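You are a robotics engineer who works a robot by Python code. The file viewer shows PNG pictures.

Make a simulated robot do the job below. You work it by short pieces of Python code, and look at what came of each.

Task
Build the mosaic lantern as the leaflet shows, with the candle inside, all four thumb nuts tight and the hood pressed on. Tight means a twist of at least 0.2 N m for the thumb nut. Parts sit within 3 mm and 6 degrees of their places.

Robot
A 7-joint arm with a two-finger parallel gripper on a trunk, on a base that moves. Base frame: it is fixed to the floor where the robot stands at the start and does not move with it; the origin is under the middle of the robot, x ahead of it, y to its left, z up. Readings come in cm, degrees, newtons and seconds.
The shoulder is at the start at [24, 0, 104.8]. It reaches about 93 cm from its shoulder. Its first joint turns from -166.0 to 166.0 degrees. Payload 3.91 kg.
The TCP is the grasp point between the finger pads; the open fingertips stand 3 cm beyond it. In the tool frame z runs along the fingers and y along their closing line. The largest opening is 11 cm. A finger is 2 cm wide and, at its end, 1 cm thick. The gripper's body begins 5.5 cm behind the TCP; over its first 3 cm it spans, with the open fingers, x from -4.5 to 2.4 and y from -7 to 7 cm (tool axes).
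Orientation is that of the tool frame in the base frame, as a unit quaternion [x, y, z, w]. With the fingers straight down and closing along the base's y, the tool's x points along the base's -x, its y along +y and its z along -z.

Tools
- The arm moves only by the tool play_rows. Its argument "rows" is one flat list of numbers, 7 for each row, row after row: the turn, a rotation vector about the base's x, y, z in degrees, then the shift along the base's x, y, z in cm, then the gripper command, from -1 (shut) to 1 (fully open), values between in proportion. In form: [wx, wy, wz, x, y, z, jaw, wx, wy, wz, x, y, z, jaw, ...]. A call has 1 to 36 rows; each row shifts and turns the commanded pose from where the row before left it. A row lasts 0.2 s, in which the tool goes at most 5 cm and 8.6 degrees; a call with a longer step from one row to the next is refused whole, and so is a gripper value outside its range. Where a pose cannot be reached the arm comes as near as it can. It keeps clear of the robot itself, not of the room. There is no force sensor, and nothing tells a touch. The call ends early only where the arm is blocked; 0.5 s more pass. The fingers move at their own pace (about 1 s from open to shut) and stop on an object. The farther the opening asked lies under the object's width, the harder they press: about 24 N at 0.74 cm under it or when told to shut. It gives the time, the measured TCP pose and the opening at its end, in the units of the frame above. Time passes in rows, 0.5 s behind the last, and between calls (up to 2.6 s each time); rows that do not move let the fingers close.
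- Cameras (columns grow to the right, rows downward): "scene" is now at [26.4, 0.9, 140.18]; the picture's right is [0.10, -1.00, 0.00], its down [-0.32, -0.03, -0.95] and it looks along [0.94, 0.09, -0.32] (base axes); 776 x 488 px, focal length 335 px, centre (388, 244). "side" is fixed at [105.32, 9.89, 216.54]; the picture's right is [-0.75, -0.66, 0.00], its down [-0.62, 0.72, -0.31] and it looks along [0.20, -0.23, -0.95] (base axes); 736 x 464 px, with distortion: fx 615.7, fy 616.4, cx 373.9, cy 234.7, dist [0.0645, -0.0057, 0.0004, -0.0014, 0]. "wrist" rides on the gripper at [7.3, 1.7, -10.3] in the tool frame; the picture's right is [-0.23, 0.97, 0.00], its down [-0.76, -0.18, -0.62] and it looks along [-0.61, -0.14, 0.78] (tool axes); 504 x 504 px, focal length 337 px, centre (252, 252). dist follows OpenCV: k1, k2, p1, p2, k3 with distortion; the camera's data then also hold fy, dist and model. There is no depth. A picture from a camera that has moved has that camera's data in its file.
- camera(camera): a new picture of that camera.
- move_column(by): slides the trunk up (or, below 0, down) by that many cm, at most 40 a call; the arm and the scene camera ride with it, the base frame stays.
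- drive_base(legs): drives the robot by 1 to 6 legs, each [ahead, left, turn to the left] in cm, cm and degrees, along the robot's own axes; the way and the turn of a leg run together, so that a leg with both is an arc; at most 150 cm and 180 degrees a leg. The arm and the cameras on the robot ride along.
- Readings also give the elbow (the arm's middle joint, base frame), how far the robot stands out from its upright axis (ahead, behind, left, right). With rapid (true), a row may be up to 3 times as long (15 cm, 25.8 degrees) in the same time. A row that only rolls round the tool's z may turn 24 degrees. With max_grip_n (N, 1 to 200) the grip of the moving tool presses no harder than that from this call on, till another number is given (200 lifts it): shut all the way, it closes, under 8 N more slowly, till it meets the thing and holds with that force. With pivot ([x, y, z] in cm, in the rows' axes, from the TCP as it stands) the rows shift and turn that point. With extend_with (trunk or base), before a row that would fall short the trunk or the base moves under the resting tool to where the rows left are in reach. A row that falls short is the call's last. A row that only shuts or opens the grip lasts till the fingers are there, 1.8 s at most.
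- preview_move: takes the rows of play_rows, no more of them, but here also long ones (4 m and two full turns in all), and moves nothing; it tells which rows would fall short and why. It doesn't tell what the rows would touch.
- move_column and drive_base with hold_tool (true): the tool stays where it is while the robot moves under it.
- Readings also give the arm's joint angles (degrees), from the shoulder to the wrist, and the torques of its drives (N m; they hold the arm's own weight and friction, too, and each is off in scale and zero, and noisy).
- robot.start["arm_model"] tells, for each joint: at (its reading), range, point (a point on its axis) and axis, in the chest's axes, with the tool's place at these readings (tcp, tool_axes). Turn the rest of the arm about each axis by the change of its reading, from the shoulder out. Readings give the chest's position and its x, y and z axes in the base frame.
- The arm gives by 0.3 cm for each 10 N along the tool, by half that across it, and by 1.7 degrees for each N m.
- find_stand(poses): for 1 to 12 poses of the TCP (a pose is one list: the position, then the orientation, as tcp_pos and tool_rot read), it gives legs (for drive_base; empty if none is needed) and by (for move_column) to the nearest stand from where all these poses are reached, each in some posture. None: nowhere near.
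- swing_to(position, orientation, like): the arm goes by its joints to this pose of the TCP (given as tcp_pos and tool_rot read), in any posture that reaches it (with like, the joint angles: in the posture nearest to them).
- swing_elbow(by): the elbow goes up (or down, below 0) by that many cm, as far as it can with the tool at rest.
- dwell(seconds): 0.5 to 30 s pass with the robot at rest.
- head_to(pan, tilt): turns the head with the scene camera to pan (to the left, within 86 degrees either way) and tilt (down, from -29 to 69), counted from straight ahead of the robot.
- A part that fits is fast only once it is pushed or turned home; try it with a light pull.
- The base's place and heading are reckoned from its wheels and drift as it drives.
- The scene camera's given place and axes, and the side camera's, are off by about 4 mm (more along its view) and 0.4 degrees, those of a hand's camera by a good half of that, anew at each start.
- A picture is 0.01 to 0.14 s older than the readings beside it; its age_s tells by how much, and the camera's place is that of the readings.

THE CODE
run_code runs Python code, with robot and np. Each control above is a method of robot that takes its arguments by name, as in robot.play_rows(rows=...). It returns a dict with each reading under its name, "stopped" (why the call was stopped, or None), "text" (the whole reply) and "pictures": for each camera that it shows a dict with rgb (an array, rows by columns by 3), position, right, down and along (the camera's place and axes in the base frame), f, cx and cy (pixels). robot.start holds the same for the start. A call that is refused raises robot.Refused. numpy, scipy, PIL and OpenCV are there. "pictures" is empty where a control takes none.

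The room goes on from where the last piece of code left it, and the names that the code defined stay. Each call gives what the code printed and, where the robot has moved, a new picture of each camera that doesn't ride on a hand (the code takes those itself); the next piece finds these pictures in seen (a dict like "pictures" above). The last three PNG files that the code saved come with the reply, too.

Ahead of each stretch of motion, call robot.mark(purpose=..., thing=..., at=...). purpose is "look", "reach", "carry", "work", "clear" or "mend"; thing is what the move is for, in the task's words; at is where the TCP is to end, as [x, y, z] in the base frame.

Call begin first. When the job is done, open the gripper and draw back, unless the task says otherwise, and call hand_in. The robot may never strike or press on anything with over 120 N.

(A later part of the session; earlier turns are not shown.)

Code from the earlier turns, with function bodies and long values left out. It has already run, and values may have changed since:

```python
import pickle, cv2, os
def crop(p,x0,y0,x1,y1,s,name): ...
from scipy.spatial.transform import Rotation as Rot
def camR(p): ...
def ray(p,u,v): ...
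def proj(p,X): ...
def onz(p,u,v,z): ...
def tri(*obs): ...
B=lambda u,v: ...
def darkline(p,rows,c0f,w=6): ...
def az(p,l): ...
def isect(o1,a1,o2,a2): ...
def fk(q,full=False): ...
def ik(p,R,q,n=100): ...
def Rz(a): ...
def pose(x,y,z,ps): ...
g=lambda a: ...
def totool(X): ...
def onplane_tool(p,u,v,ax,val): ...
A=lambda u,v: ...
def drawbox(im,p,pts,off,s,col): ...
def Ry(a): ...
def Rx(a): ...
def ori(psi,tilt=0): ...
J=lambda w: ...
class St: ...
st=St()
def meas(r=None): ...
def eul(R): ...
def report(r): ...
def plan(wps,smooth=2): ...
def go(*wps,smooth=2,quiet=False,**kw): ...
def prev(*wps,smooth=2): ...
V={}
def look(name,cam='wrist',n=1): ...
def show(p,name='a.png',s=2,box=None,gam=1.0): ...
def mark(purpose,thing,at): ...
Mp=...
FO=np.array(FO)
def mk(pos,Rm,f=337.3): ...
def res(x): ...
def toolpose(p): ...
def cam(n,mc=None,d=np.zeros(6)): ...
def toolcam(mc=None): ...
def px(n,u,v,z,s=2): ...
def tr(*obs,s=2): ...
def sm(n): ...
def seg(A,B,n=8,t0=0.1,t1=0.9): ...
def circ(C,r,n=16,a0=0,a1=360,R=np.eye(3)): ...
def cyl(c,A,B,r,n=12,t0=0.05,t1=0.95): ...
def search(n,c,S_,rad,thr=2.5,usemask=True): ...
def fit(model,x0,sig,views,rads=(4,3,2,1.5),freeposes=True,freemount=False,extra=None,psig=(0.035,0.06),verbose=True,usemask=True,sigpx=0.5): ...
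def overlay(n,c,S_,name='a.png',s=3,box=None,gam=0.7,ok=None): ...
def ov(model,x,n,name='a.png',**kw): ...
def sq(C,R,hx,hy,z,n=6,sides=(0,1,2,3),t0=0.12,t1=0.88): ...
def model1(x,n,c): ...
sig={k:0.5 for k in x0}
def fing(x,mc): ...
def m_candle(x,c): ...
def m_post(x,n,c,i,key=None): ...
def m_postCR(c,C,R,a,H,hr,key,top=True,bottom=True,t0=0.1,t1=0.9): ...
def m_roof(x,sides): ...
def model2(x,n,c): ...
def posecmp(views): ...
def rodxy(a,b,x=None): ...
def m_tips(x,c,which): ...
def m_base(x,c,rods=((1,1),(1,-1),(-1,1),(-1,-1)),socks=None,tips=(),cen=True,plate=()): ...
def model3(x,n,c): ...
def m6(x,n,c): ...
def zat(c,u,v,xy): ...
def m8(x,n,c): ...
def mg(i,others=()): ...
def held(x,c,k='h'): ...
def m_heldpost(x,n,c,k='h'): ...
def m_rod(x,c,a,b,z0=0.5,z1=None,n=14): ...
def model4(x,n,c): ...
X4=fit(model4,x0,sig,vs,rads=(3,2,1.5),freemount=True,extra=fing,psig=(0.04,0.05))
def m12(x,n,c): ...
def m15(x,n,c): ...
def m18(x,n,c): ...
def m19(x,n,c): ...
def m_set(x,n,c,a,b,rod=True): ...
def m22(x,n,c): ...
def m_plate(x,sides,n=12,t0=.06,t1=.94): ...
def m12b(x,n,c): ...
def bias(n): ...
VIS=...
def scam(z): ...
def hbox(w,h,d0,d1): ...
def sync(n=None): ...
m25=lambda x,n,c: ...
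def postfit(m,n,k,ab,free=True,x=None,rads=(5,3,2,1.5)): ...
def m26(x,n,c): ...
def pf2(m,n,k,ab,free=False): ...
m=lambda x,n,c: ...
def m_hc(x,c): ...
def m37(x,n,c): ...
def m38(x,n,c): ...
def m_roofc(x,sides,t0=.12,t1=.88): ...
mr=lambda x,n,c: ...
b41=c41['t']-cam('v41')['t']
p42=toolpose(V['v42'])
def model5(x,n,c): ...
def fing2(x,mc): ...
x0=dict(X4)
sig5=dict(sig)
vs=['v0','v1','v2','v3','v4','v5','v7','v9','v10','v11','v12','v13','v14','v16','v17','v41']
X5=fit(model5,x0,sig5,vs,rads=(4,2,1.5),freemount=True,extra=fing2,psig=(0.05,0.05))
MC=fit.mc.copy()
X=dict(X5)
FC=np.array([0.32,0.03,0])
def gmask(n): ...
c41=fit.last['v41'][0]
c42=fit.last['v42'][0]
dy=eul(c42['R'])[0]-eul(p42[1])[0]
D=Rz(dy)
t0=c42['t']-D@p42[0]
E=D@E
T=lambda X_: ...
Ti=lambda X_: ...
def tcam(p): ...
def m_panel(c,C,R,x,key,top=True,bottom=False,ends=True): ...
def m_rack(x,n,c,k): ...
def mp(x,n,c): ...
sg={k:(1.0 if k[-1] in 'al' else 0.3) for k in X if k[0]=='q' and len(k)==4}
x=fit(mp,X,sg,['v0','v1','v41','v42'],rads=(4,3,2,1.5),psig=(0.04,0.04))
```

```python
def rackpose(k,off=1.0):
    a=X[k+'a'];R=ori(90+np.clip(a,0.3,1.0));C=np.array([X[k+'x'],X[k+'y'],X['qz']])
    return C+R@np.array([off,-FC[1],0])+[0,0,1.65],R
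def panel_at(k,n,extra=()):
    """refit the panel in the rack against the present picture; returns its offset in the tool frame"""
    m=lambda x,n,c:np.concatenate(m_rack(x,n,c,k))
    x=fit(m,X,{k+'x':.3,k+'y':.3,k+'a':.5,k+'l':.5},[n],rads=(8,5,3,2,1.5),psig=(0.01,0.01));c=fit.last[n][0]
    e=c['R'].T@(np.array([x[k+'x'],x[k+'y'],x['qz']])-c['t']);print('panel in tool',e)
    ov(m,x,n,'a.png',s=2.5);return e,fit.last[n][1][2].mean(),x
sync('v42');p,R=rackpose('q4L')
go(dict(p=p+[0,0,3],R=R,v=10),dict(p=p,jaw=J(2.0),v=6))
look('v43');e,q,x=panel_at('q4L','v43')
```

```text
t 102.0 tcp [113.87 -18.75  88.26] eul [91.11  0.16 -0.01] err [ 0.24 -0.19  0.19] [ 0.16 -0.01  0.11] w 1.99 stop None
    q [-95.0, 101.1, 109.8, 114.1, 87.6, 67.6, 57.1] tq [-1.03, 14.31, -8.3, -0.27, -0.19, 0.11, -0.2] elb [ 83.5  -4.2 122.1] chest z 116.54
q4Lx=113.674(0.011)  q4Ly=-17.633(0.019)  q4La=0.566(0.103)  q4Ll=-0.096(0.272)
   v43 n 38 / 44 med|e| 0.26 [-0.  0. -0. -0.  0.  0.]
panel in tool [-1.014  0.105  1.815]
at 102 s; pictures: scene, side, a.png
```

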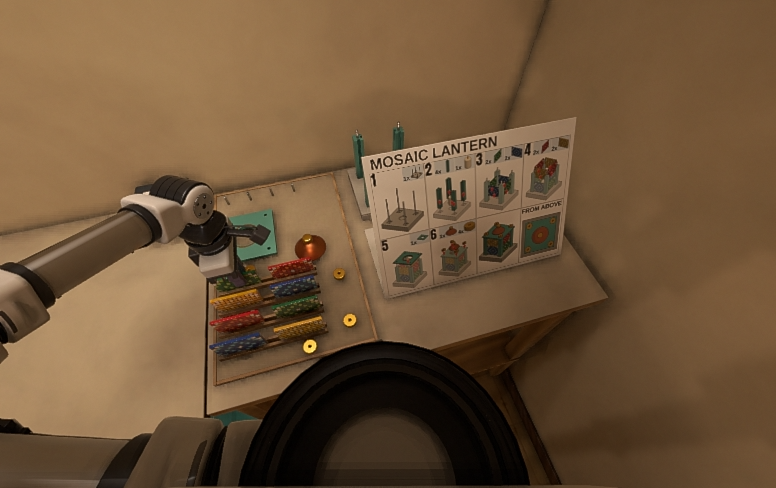

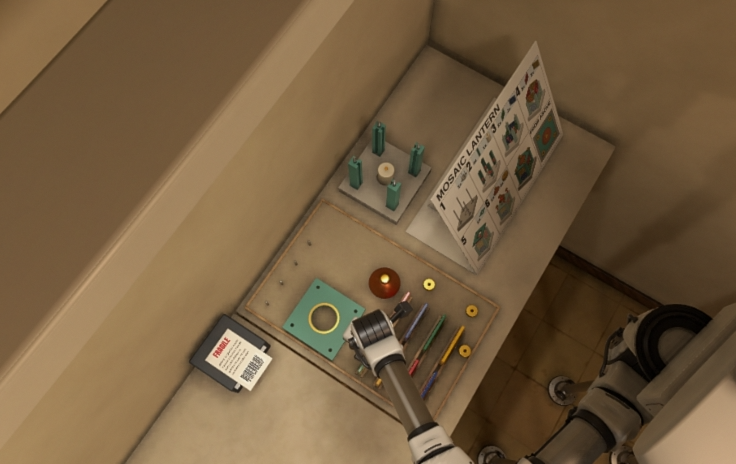

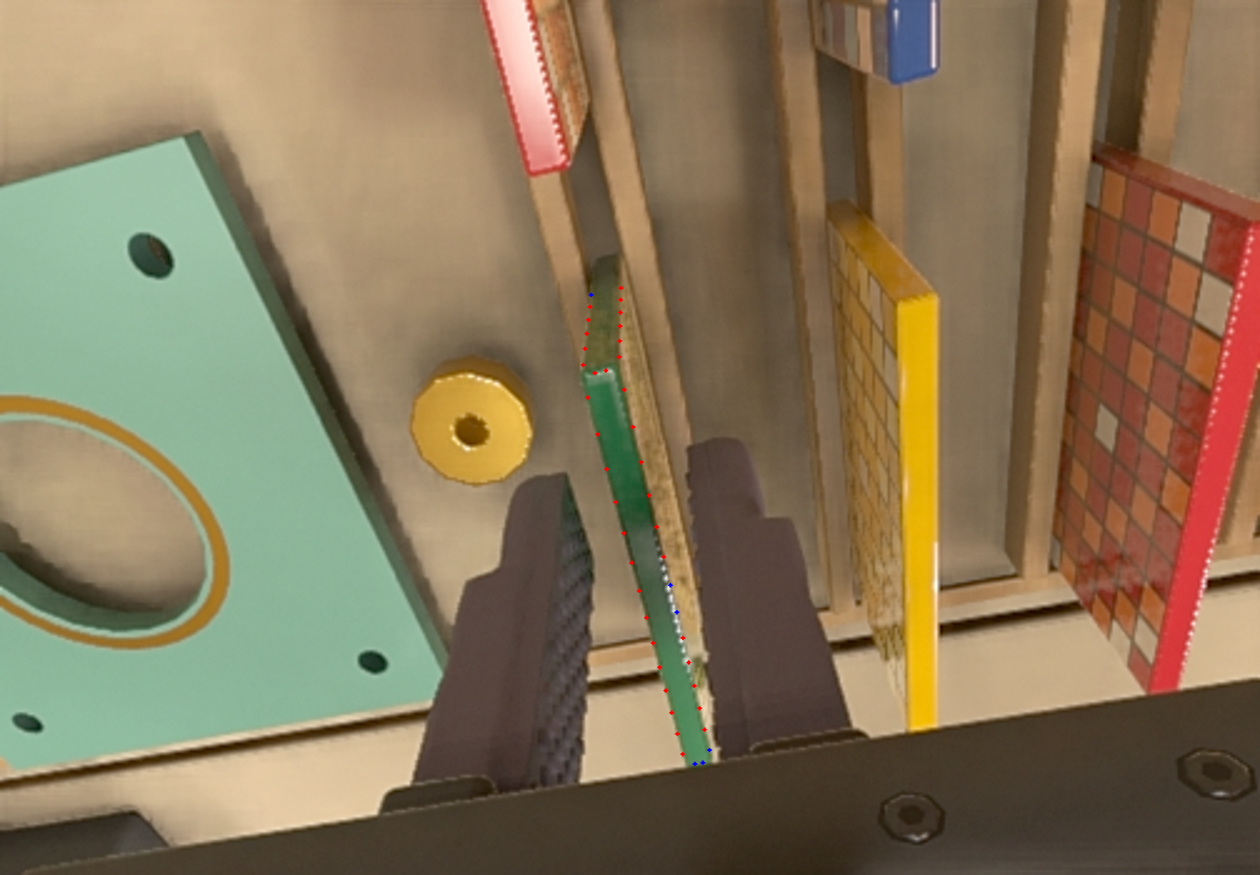

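```python
def shut(e,dz=None):
    c=st.R;d=st.R@np.array([0,e[1]-FC[1],0])+[0,0,1.65-e[2] if dz is None else dz]
    go(dict(p=st.p+d,jaw=J(1.3),hold=0.2),smooth=1,quiet=True)
    return go(dict(jaw=-1),smooth=1,max_grip_n=18)
shut(e);look('v44')
TP=np.array([[0,1,0],[1,0,0],[0,0,-1.]])   # panel axes (normal,width,up) in the tool frame
def hpanel(x,c):
    Rh=Rot.from_rotvec(np.radians([x['ha'],x['hb'],x['hc']])).as_matrix()
    return c['t']+c['R']@np.array([x['hx'],x['hy'],x['hz']]),c['R']@Rh@TP
def m_hp(x,n,c,bottom=True):
    C,R=hpanel(x,c);return m_panel(c,C,R,x,(n,'hp'),bottom=bottom)
X.update(hx=e[0],hy=FC[1],hz=1.65,ha=0,hb=0,hc=0)
def sidepose(side,zb):
    """tool pose that holds the panel in the slots of that side with its lower edge at zb"""
    n_={'R':(0,-1),'L':(0,1),'B':(1,0),'F':(-1,0)}[side];R=ori(X['byaw']+(0 if side in'RL' else 90))
    Cb=np.r_[rodxy(*n_),zb]
    Rh=Rot.from_rotvec(np.radians([X['ha'],X['hb'],X['hc']])).as_matrix();R=R@Rh.T
    return Cb+[0,0,X['pH']]-R@np.array([X['hx'],X['hy'],X['hz']]),R
sync();p,R=sidepose('R',97.6)
mark('carry','green panel',sidepose('R',82.5)[0])
go(dict(p=st.p+[0,0,3],v=8),dict(p=st.p+[0.5,-0.5,8.5],v=16),dict(p=[126,-36,106],R=ori(35),v=20,w=42),dict(p=[p[0],-50,106],R=R,v=20),dict(p=p+[0,0.8,0.4],v=14),dict(p=p,v=2.5))
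look('v45');show(V['v45'],'a.png',2.5,(0,0,504,350),0.7)
def m45(x,n,c): return np.concatenate(m_hp(x,n,c)+m_set(x,n,c,-1,-1)+m_set(x,n,c,-1,1)+m_set(x,n,c,1,1)+m_plate(x,(3,)))
c=cam('v45');overlay('v45',c,m45(X,'v45',c),'b.png',s=4,box=(170,0,480,300))
```

```text
t 103.3 tcp [113.68 -18.68  88.12] eul [91.11  0.16 -0.01] err [ 0.12 -0.12  0.21] [ 0.16 -0.01  0.11] w 0.54 stop None
    q [-95.1, 101.1, 109.9, 114.2, 87.7, 67.5, 57.1] tq [-0.72, 14.81, -8.24, 0.17, -0.19, 0.09, -0.12] elb [ 83.2  -4.5 122.3] chest z 116.54
t 107.8 tcp [132.57 -59.41 104.99] eul [ 1.25 -0.24 -0.1 ] err [ 0.05 -0.22 -0.26] [-0.1   0.24 -0.05] w 0.53 stop None
    q [-31.5, 103.1, 94.0, 71.0, 76.1, 90.6, 124.5] tq [-0.94, 18.99, -8.5, -1.19, -0.1, 0.0, -0.14] elb [108.6 -32.2 124.6] chest z 116.54
at 108 s; pictures: scene, side, a.png, b.png
```

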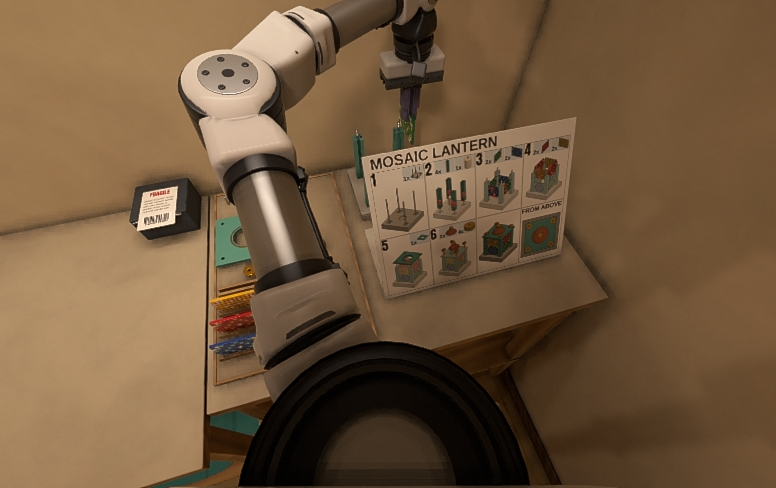

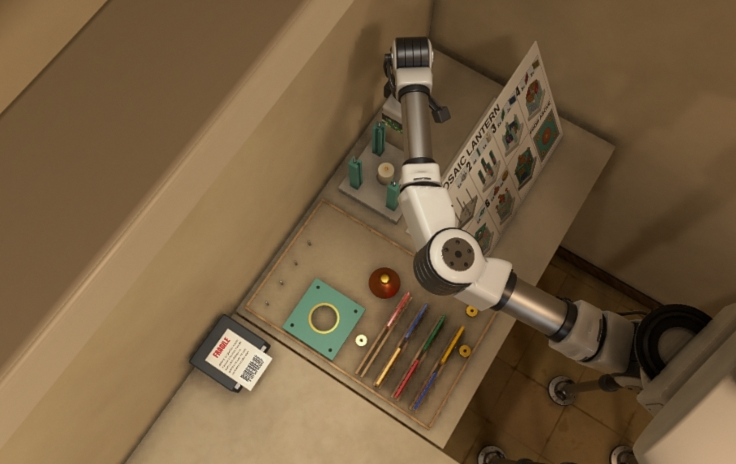

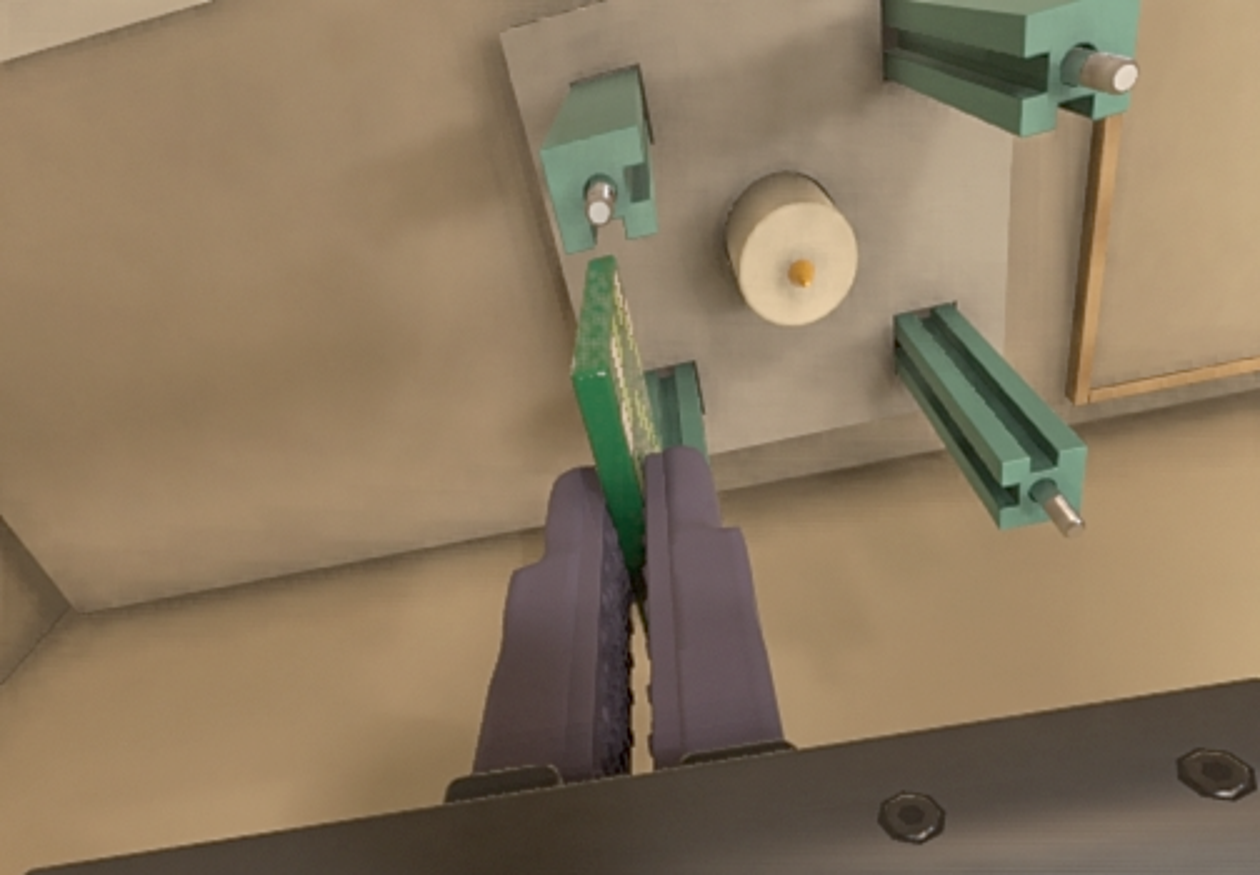

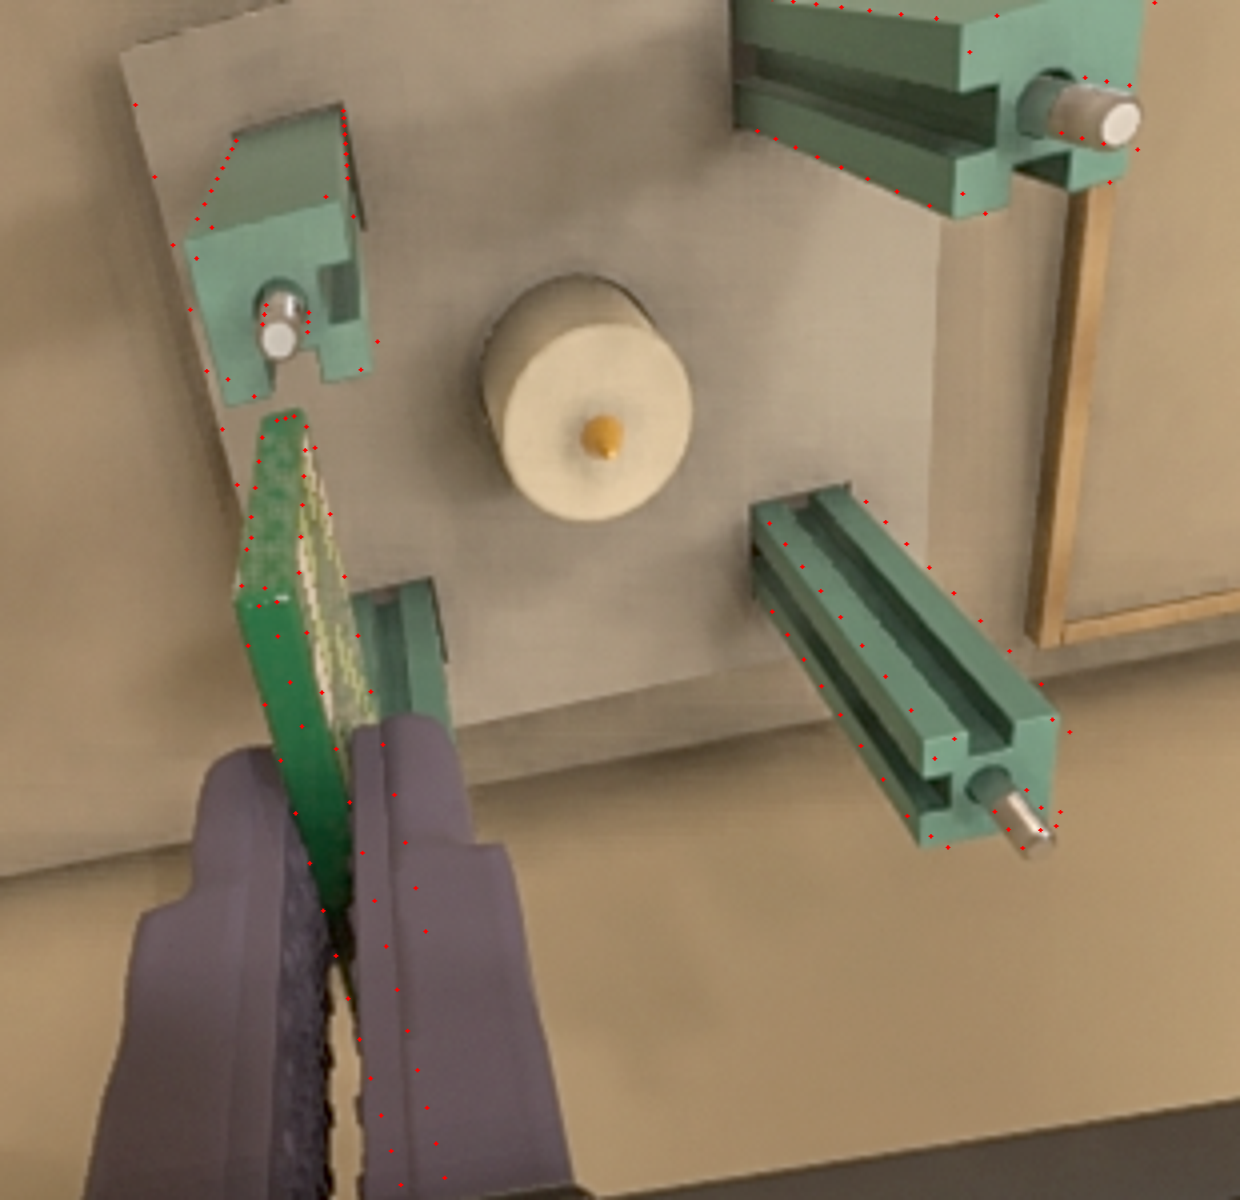

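```python
NM={(1,1):'FL',(1,-1):'FR',(-1,1):'NL',(-1,-1):'NR'}
for k in NM.values(): X.update({k+'x':0.,k+'y':0.,k+'a':0.})
X.update(sw=0.37,sd=0.53,rt=14.28,rtr=0.21)
def postframe(x,a,b):
    k=NM[(a,b)];Rb=Rz(x['byaw'])
    return np.r_[rodxy(a,b,x),x['ptop']]+Rb@np.array([x[k+'x'],x[k+'y'],0]),Rz(x['byaw']+x[k+'a'])
def m_top(x,c,a,b,disc=True):
    C,R=postframe(x,a,b);h,w,d=x['a'],x['sw'],x['sd']
    pl=[(h,h),(h,-h),(w,-h),(w,-h+d),(-w,-h+d),(-w,-h),(-h,-h),(-h,-w),(-h+d,-w),(-h+d,w),(-h,w),(-h,h)]
    P=[C+R@np.array([a*u,b*v,0]) for u,v in pl];o=[]
    for i in range(len(P)):
        L=np.linalg.norm(P[(i+1)%len(P)]-P[i]);o.append(seg(P[i],P[(i+1)%len(P)],6 if L>1.5 else 2,*((.1,.9) if L>1.5 else(.33,.67))))
    if disc:o.append(circ(np.r_[rodxy(a,b,x),x['bz']+x['rt']],x['rtr'],10))
    return o
def occl(c,S_):
    """drop samples hidden by the fingers"""
    return S_
def m_hp(x,n,c):
    C,R=hpanel(x,c);w,t,H=x['pw'],x['pt'],x['pH'];P=lambda a,b,z:C+R@np.array([a*t,b*w,z])
    f=(w-(1.5-x['hx']))/(2*w) if False else 0.2
    return [seg(P(-1,1,0),P(-1,-1,0),8,.02,.33),seg(P(1,1,0),P(1,-1,0),6,.02,.25),seg(P(-1,1,0),P(1,1,0),3,.3,.7),
            seg(P(-1,1,0),P(-1,1,-H),10,.05,.95),seg(P(1,1,0),P(1,1,-H),10,.05,.95),seg(P(-1,1,-H),P(1,1,-H),3,.3,.7),seg(P(1,1,-H),P(1,-1,-H),10,.04,.55)]
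def m45(x,n,c): return np.concatenate(m_hp(x,n,c)+m_top(x,c,-1,-1)+m_top(x,c,-1,1)+m_top(x,c,1,1)+m_plate(x,(3,),4,.6,.95)+m_plate(x,(1,),6,.3,.6)+m_plate(x,(2,),6,.42,.7))
sg=dict(bx=.3,by=.3,byaw=.5,hx=.2,hy=.03,hz=.1,ha=.3,hb=.5,hc=.3,sw=.05,sd=.08,rt=.1,rtr=.05,pH=.03,pt=.02,ptop=.05)
for k in('NR','NL','FL'): sg.update({k+'x':.04,k+'y':.04,k+'a':1.5})
x=fit(m45,X,sg,['v45'],rads=(4,3,2,1.5),psig=(0.03,0.04))
ov(m45,x,'v45','a.png',s=4.5,box=(190,0,460,260))
def slotcheck(x,c,side):
    C,R=hpanel(x,c);Rb=Rz(x['byaw']);ps={'R':[(-1,-1),(1,-1)],'L':[(-1,1),(1,1)],'B':[(1,-1),(1,1)],'F':[(-1,-1),(-1,1)]}[side];es=[]
    for (a,b),sg_ in zip(ps,(1,-1)):
        Cp,Rp=postframe(x,a,b);dr=np.array([-a,0,0]) if side in'RL' else np.array([0,-b,0])
        tgt=Cp+Rp@dr*(5-x['pw']);corner=C+R@np.array([0,sg_*x['pw'],-x['pH']]);es.append(tgt-corner)
    es=np.array(es);u=R[:,1];nrm=np.cross([0,0,1],u);dyaw=np.degrees((es[0]-es[1])@nrm/(2*x['pw']))
    print('corner errs',es[0].round(3),es[1].round(3),'dyaw %.2f'%dyaw,'panel up',np.degrees(R[:2,2]).round(2))
    return es.mean(0),dyaw,R
d,dyaw,Rp=slotcheck(x,fit.last['v45'][0],'R')
```

```text
bx=133.467(0.032)  by=-54.224(0.032)  byaw=1.366(0.075)  hx=-0.982(0.032)  hy=0.030(0.017)  hz=1.620(0.090)  ha=0.052(0.116)  hb=0.675(0.182)  hc=-0.100(0.200)  rt=14.216(0.028)  rtr=0.197(0.005)  ptop=94.596(0.034)  pt=0.284(0.005)  pH=6.005(0.030)  FLx=-0.048(0.024)  FLy=-0.064(0.018)  FLa=-0.037(0.618)  NLx=-0.028(0.012)  NLy=0.020(0.016)  NLa=0.236(0.454)  NRx=0.039(0.013)  NRy=-0.033(0.013)  NRa=0.012(0.488)  sw=0.361(0.006)  sd=0.483(0.010)
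   v45 n 176 / 192 med|e| 0.16 [-0.     0.001  0.048  0.006 -0.024 -0.   ]
corner errs [ 0.134  0.059 -2.913] [ 0.093  0.093 -2.786] dyaw 0.24 panel up [0.85 0.08]
at 108 s; pictures: a.png
```

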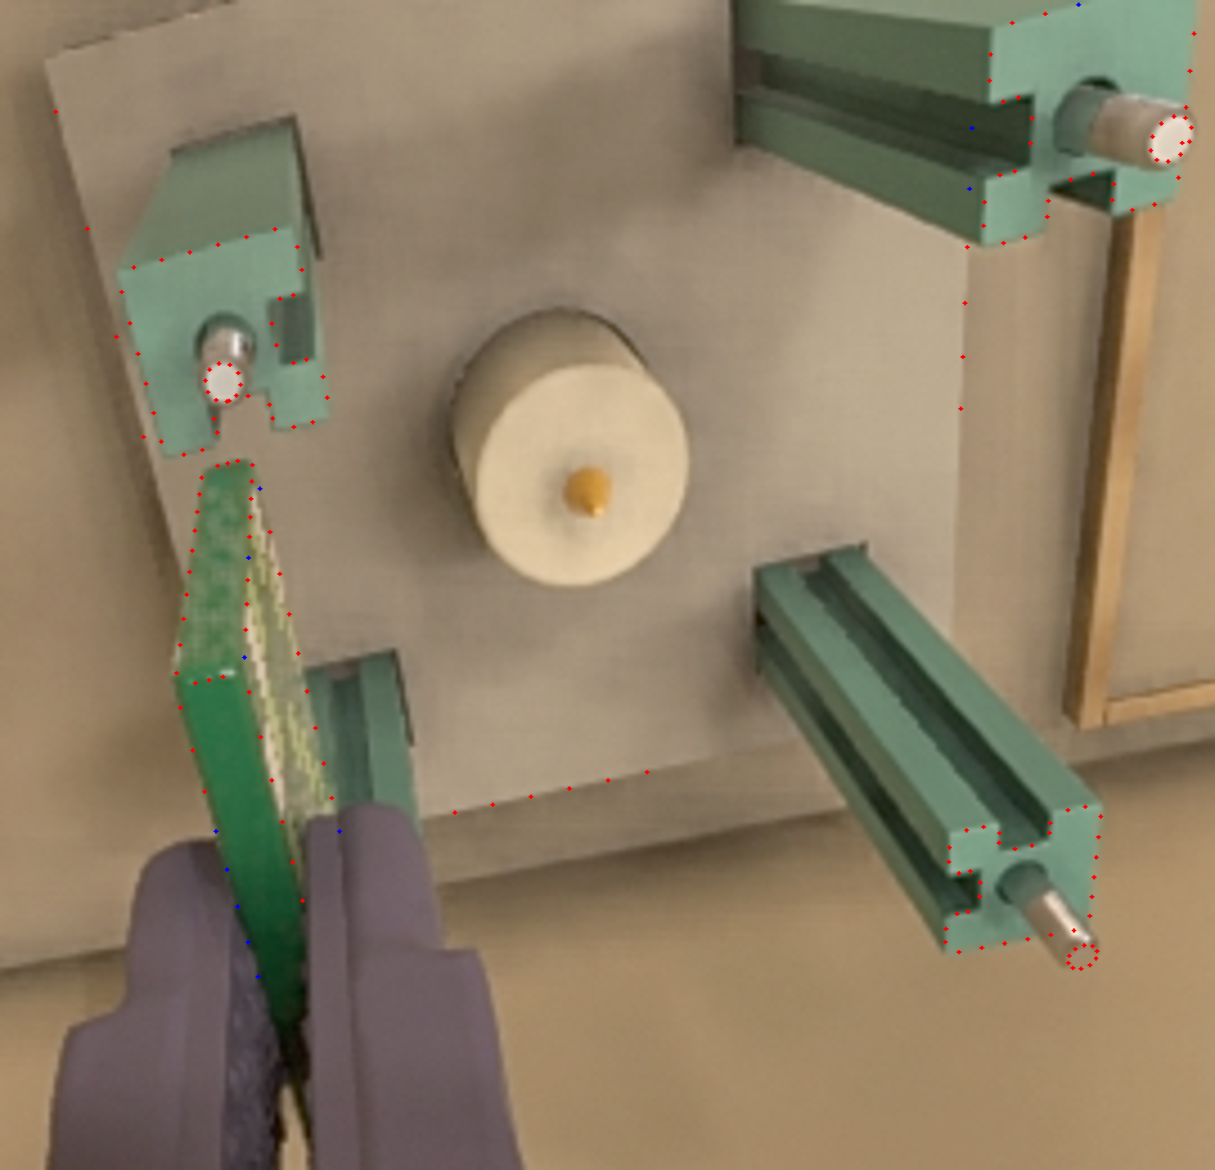

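```python
X.update(x);X['pw']=4.28
PAIR={'R':[(-1,-1),(1,-1)],'L':[(-1,1),(1,1)],'B':[(1,-1),(1,1)],'F':[(-1,-1),(-1,1)]}
def panel_goal(x,side,zb,hbk=0.7):
    t=[]
    for a,b in PAIR[side]:
        Cp,Rp=postframe(x,a,b);dr=np.array([-a,0,0]) if side in'RL' else np.array([0,-b,0]);t.append(Cp+Rp@dr*(5-x['pw']))
    u=t[0]-t[1];u[2]=0;u/=np.linalg.norm(u);Rw=np.c_[np.cross(u,[0,0,1]),u,[0,0,1]]
    Rh=Rot.from_rotvec(np.radians([x['ha'],x['hb'],x['hc']])).as_matrix()
    Rh2=Rot.from_rotvec(np.radians([x['ha']*0.7,x['hb']*hbk,x['hc']*0.7])).as_matrix()
    R=Rw@TP.T@Rh2.T
    Cb=(t[0]+t[1])/2;Cb[2]=zb
    return Cb-R@(np.array([x['hx'],x['hy'],x['hz']])+Rh@TP@np.array([0,0,-x['pH']])),R
def rel(c,p,R): return dict(p=st.p+(p-c['t']),R=R@c['R'].T@st.R)
c=fit.last['v45'][0]
go(dict(rel(c,*panel_goal(X,'R',95.0)),v=3))
look('v46')
x=fit(m45,X,dict(hx=.03,hb=.2,ha=.1),['v46'],rads=(6,4,2,1.5),psig=(0.1,0.05));c=fit.last['v46'][0]
d,dyaw,Rp=slotcheck(x,c,'R');ov(m45,x,'v46','a.png',s=8,box=(200,40,330,180))
```

```text
t 109.5 tcp [132.55 -59.05 102.68] eul [ 1.25  0.33 -0.14] err [-0.    0.08 -0.11] [-0.2   0.31 -0.32] w 0.53 stop None
    q [-32.2, 101.4, 95.2, 72.8, 77.8, 88.1, 123.8] tq [-1.5, 19.2, -8.73, -1.22, -0.06, 0.07, -0.23] elb [109.1 -31.6 123.4] chest z 116.54
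hx=-1.008(0.008)  ha=0.065(0.070)  hb=0.729(0.125)
   v46 n 171 / 192 med|e| 0.15 [ 0.084 -0.14  -0.024 -0.003 -0.048  0.016]
corner errs [ 0.049 -0.062 -0.381] [ 0.007 -0.024 -0.323] dyaw 0.26 panel up [0.38 0.22]
at 110 s; pictures: scene, side, a.png
```

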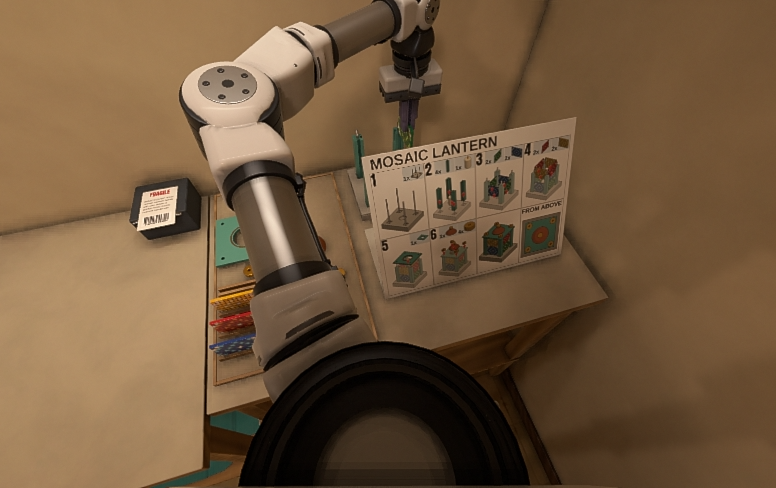

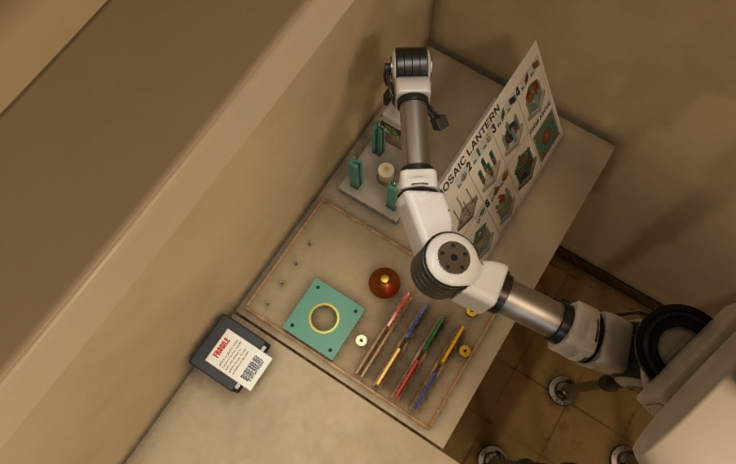

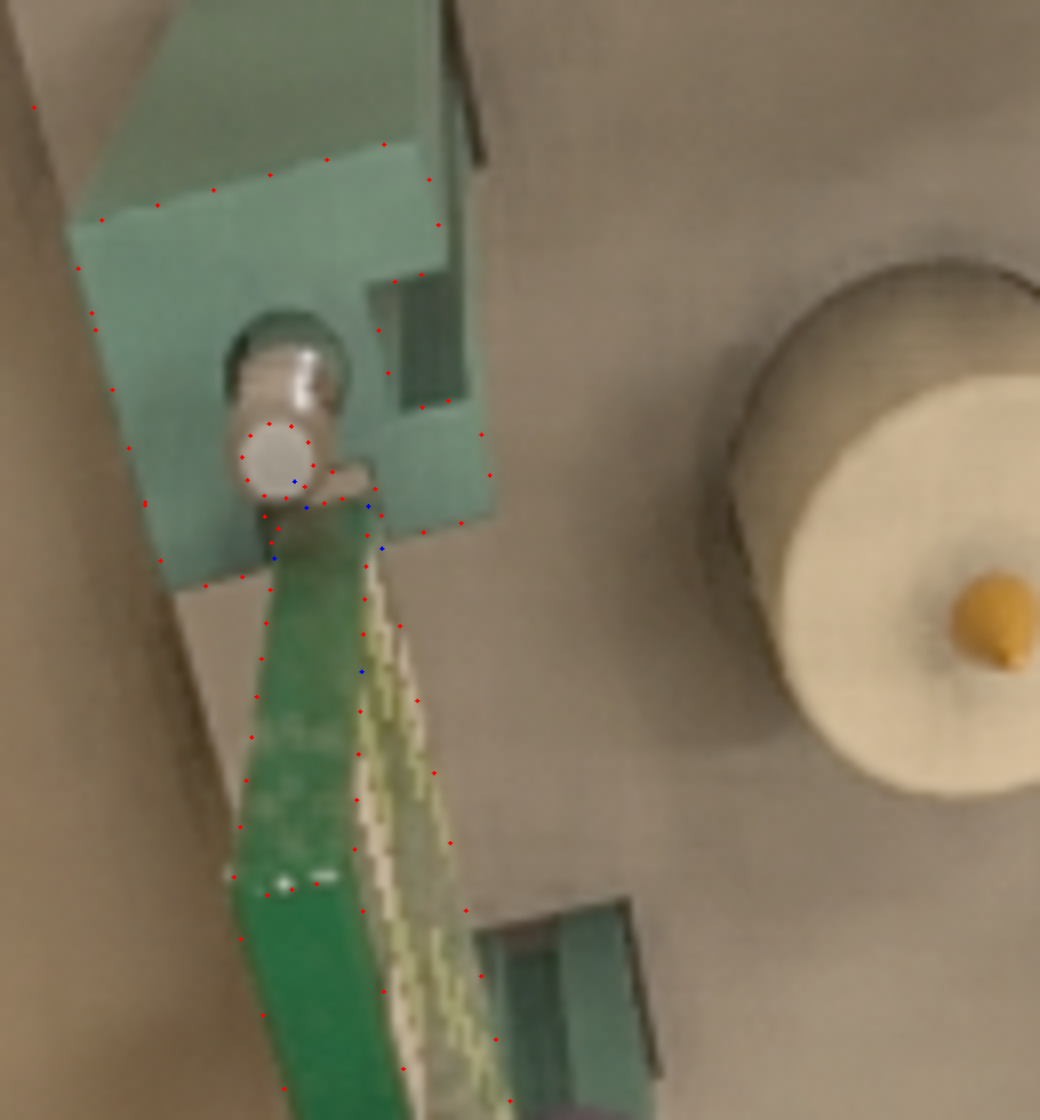

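```python
X.update({k:x[k] for k in('hx','ha','hb')})
def feed(c,side,m,n,zb=93.8):
    w=rel(c,*panel_goal(X,side,94.85));w2=rel(c,*panel_goal(X,side,zb))
    go(dict(w,hold=0.3),dict(w2,v=2),smooth=1)
    look(n);x=fit(m,X,dict(hx=.05,hb=.5,ha=.2,hz=.1),[n],rads=(6,4,2,1.5),psig=(0.1,0.05));c=fit.last[n][0]
    d,dyaw,Rp=slotcheck(x,c,side);return x,c,d
x,c,d=feed(c,'R',m45,'v47')
ov(m45,x,'v47','a.png',s=8,box=(200,40,330,180))
```

```text
t 110.9 tcp [132.39 -59.19 101.63] eul [1.71 0.49 0.3 ] err [-0.16  0.01 -0.01] [ 0.05  0.34 -0.15] w 0.53 stop None
    q [-32.0, 100.7, 96.0, 73.0, 78.5, 87.4, 122.9] tq [-0.78, 19.22, -8.82, -1.19, -0.1, 0.07, -0.19] elb [108.9 -31.6 122.8] chest z 116.54
hx=-1.016(0.016)  hz=1.595(0.044)  ha=0.153(0.100)  hb=0.121(0.218)
   v47 n 173 / 192 med|e| 0.20 [ 0.018 -0.068  0.105 -0.036 -0.011  0.038]
corner errs [-0.025 -0.051  0.782] [-0.066 -0.084  0.729] dyaw -0.22 panel up [-0.35 -0.17]
at 111 s; pictures: scene, side, a.png
```

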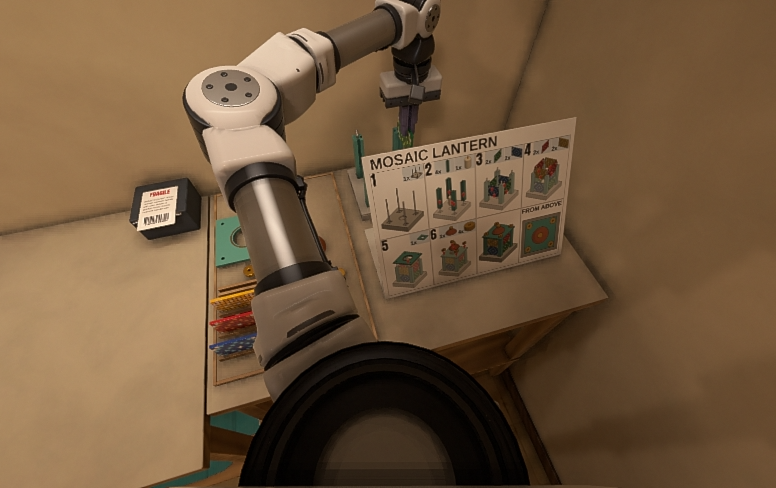

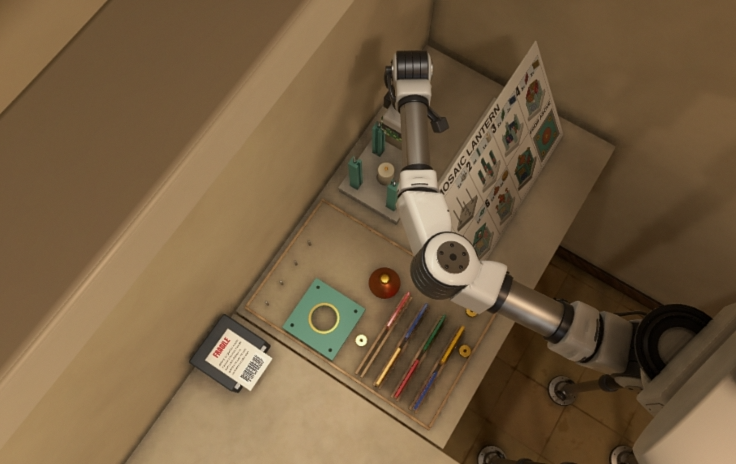

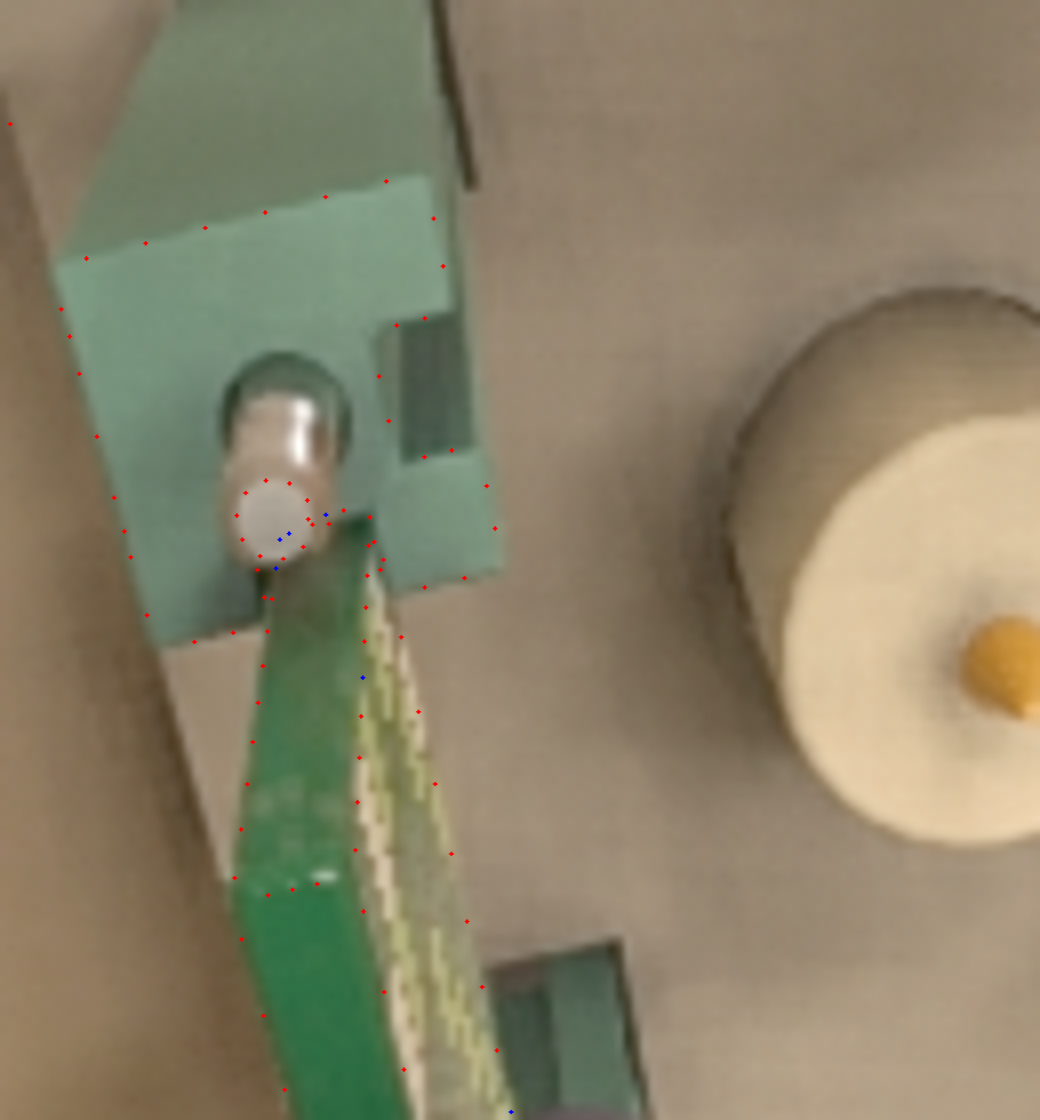

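```python
def slide(c,side,zb):
    w=rel(c,*panel_goal(X,side,zb+0.5));R=Rot.from_rotvec(0.6*Rot.from_matrix(w['R']@st.R.T).as_rotvec()).as_matrix()@st.R
    p=w['p'].copy();p[:2]=st.p[:2]+0.7*(p[:2]-st.p[:2])
    return go(dict(p=np.r_[p[:2],st.p[2]-1.5],R=R,v=5),dict(p=p,v=7),dict(p=p-[0,0,0.55],v=1.5))
slide(c,'R',82.5)
look('v48');show(V['v48'],'a.png',2.5,(0,0,504,350),0.7)
```

```text
t 113.2 tcp [132.52 -59.19  90.22] eul [1.83 0.7  0.06] err [-0.05  0.04 -0.06] [-0.03  0.15  0.09] w 0.53 stop None
    q [-31.5, 92.3, 102.2, 73.5, 85.0, 78.7, 121.8] tq [-0.68, 17.48, -7.52, -0.11, -0.05, 0.0, -0.2] elb [109.6 -31.9 116.9] chest z 116.55
at 113 s; pictures: scene, side, a.png
```

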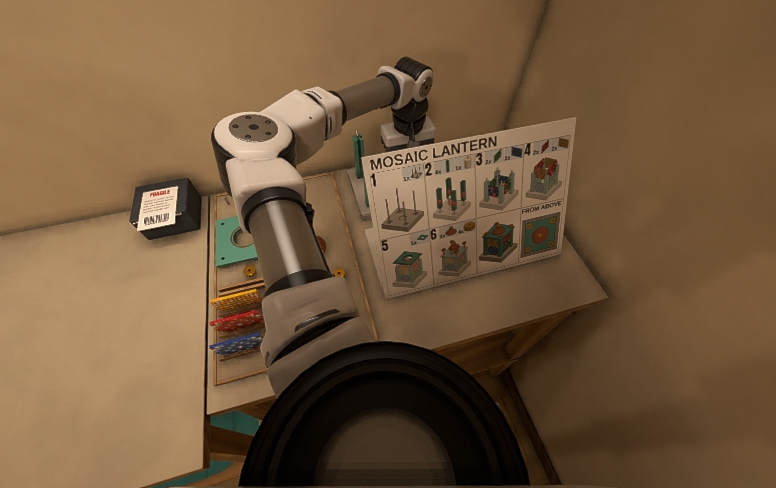

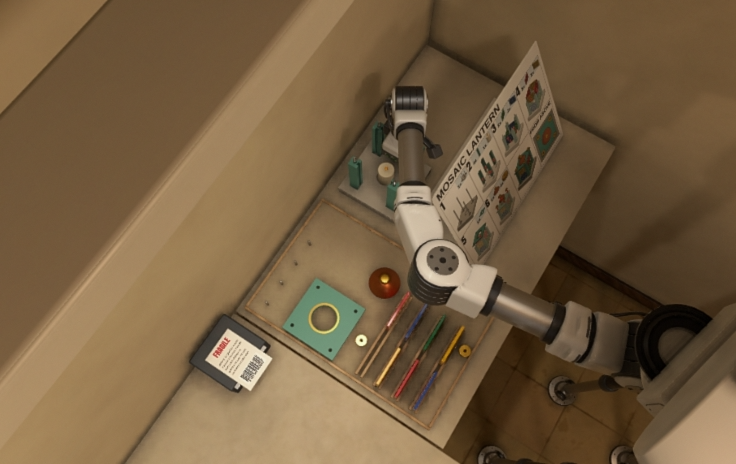

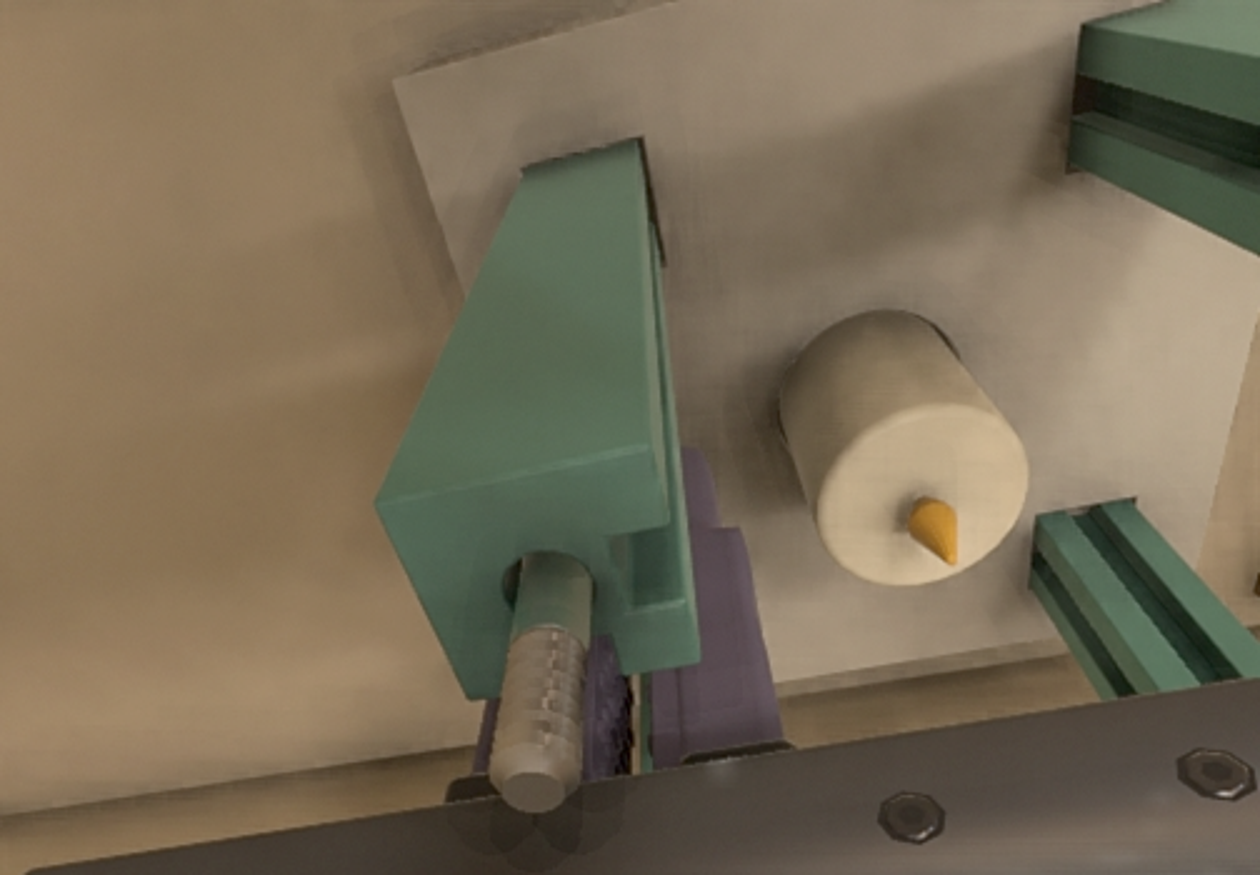

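```python
cnt=[50]
def nv():
    cnt[0]+=1;n='v%d'%cnt[0];look(n);return n
def leave_to(p,R,jaw,psi0):
    """from the lantern to a hover pose over the tray"""
    go(dict(jaw=J(2.0),hold=0.2),smooth=1,quiet=True);sync()
    ps=eul(R)[0];z=max(103,st.p[2]+4)
    return go(dict(p=[st.p[0],st.p[1],z],v=12),dict(p=[min(st.p[0],134),max(st.p[1]+3,-49),z+1],v=18),dict(p=[124,-38,103.5],R=ori(psi0+(ps-psi0)*0.35),jaw=jaw,v=20),dict(p=p+[0,0,1.5],R=R,v=20),dict(p=p,v=4))
def grab(k):
    n=nv();e,q,x=panel_at(k,n);assert q>0.7 and abs(e[1])<0.8 and abs(e[0]+1)<0.8
    X.update({k+s:x[k+s] for s in 'xy'});c=fit.last[n][0];p,R=rackpose(k)
    go(dict(rel(c,p,R),jaw=J(2.0),v=6))
    n=nv();e,q,x=panel_at(k,n);assert q>0.6 and abs(e[1])<0.5
    r=shut(e);assert 0.4<r['grip_width']<0.7
    n=nv();X.update(hx=e[0],hy=FC[1],hz=1.65,ha=0,hb=0.2,hc=0)
    mh=lambda x,n,c:np.concatenate(m_hp(x,n,c)[:5])
    x=fit(mh,X,dict(hx=.05,hz=.1,hy=.03),[n],rads=(3,2,1.5),freeposes=False);X.update({s:x[s] for s in('hx','hz','hy')})
p,R=rackpose('q2R');mark('reach','green panel',p)
leave_to(p+[0,0,4],R,J(2.6),1.5)
grab('q2R')
```

```text
t 119.0 tcp [104.95 -29.68  91.98] eul [90.3   0.18  0.31] err [ 0.21  0.16 -0.09] [0.18 0.31 0.  ] w 2.62 stop None
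    q [-96.3, 107.4, 105.1, 137.9, 88.9, 67.4, 35.6] tq [-0.22, 11.64, -6.71, -0.35, -0.11, 0.05, -0.15] elb [ 82.8  -4.8 126.8] chest z 116.52
q2Rx=104.706(0.013)  q2Ry=-28.895(0.018)  q2Ra=0.554(0.127)  q2Rl=0.328(0.282)
   v51 n 37 / 44 med|e| 0.29 [-0.  0.  0.  0.  0. -0.]
panel in tool [-0.737  0.157  5.518]
t 120.4 tcp [104.79 -29.91  88.12] eul [90.22 -0.01 -0.16] err [ 0.2   0.18 -0.09] [ 0.2   0.16 -0.2 ] w 2.0 stop None
    q [-94.2, 104.2, 111.3, 137.4, 96.1, 65.1, 32.8] tq [-0.77, 11.16, -7.15, 0.68, -0.17, -0.01, -0.18] elb [ 84.2  -4.7 123.9] chest z 116.52
q2Rx=104.739(0.011)  q2Ry=-28.832(0.018)  q2Ra=0.554(0.110)  q2Rl=0.684(0.264)
   v52 n 38 / 44 med|e| 0.17 [-0. -0. -0. -0. -0. -0.]
panel in tool [-1.003 -0.065  1.665]
t 122.2 tcp [104.84 -29.92  88.13] eul [90.22 -0.01 -0.16] err [ 0.16  0.17 -0.06] [ 0.2   0.16 -0.2 ] w 0.54 stop None
    q [-94.2, 104.2, 111.3, 137.3, 96.0, 65.1, 32.9] tq [-0.56, 11.34, -6.82, 0.66, -0.23, 0.02, -0.13] elb [ 84.2  -4.7 123.9] chest z 116.52
hx=-0.996(0.028)  hy=0.032(0.011)  hz=1.667(0.073)
   v53 n 31 / 37 med|e| 0.34
at 122 s; pictures: scene, side, a.png
```

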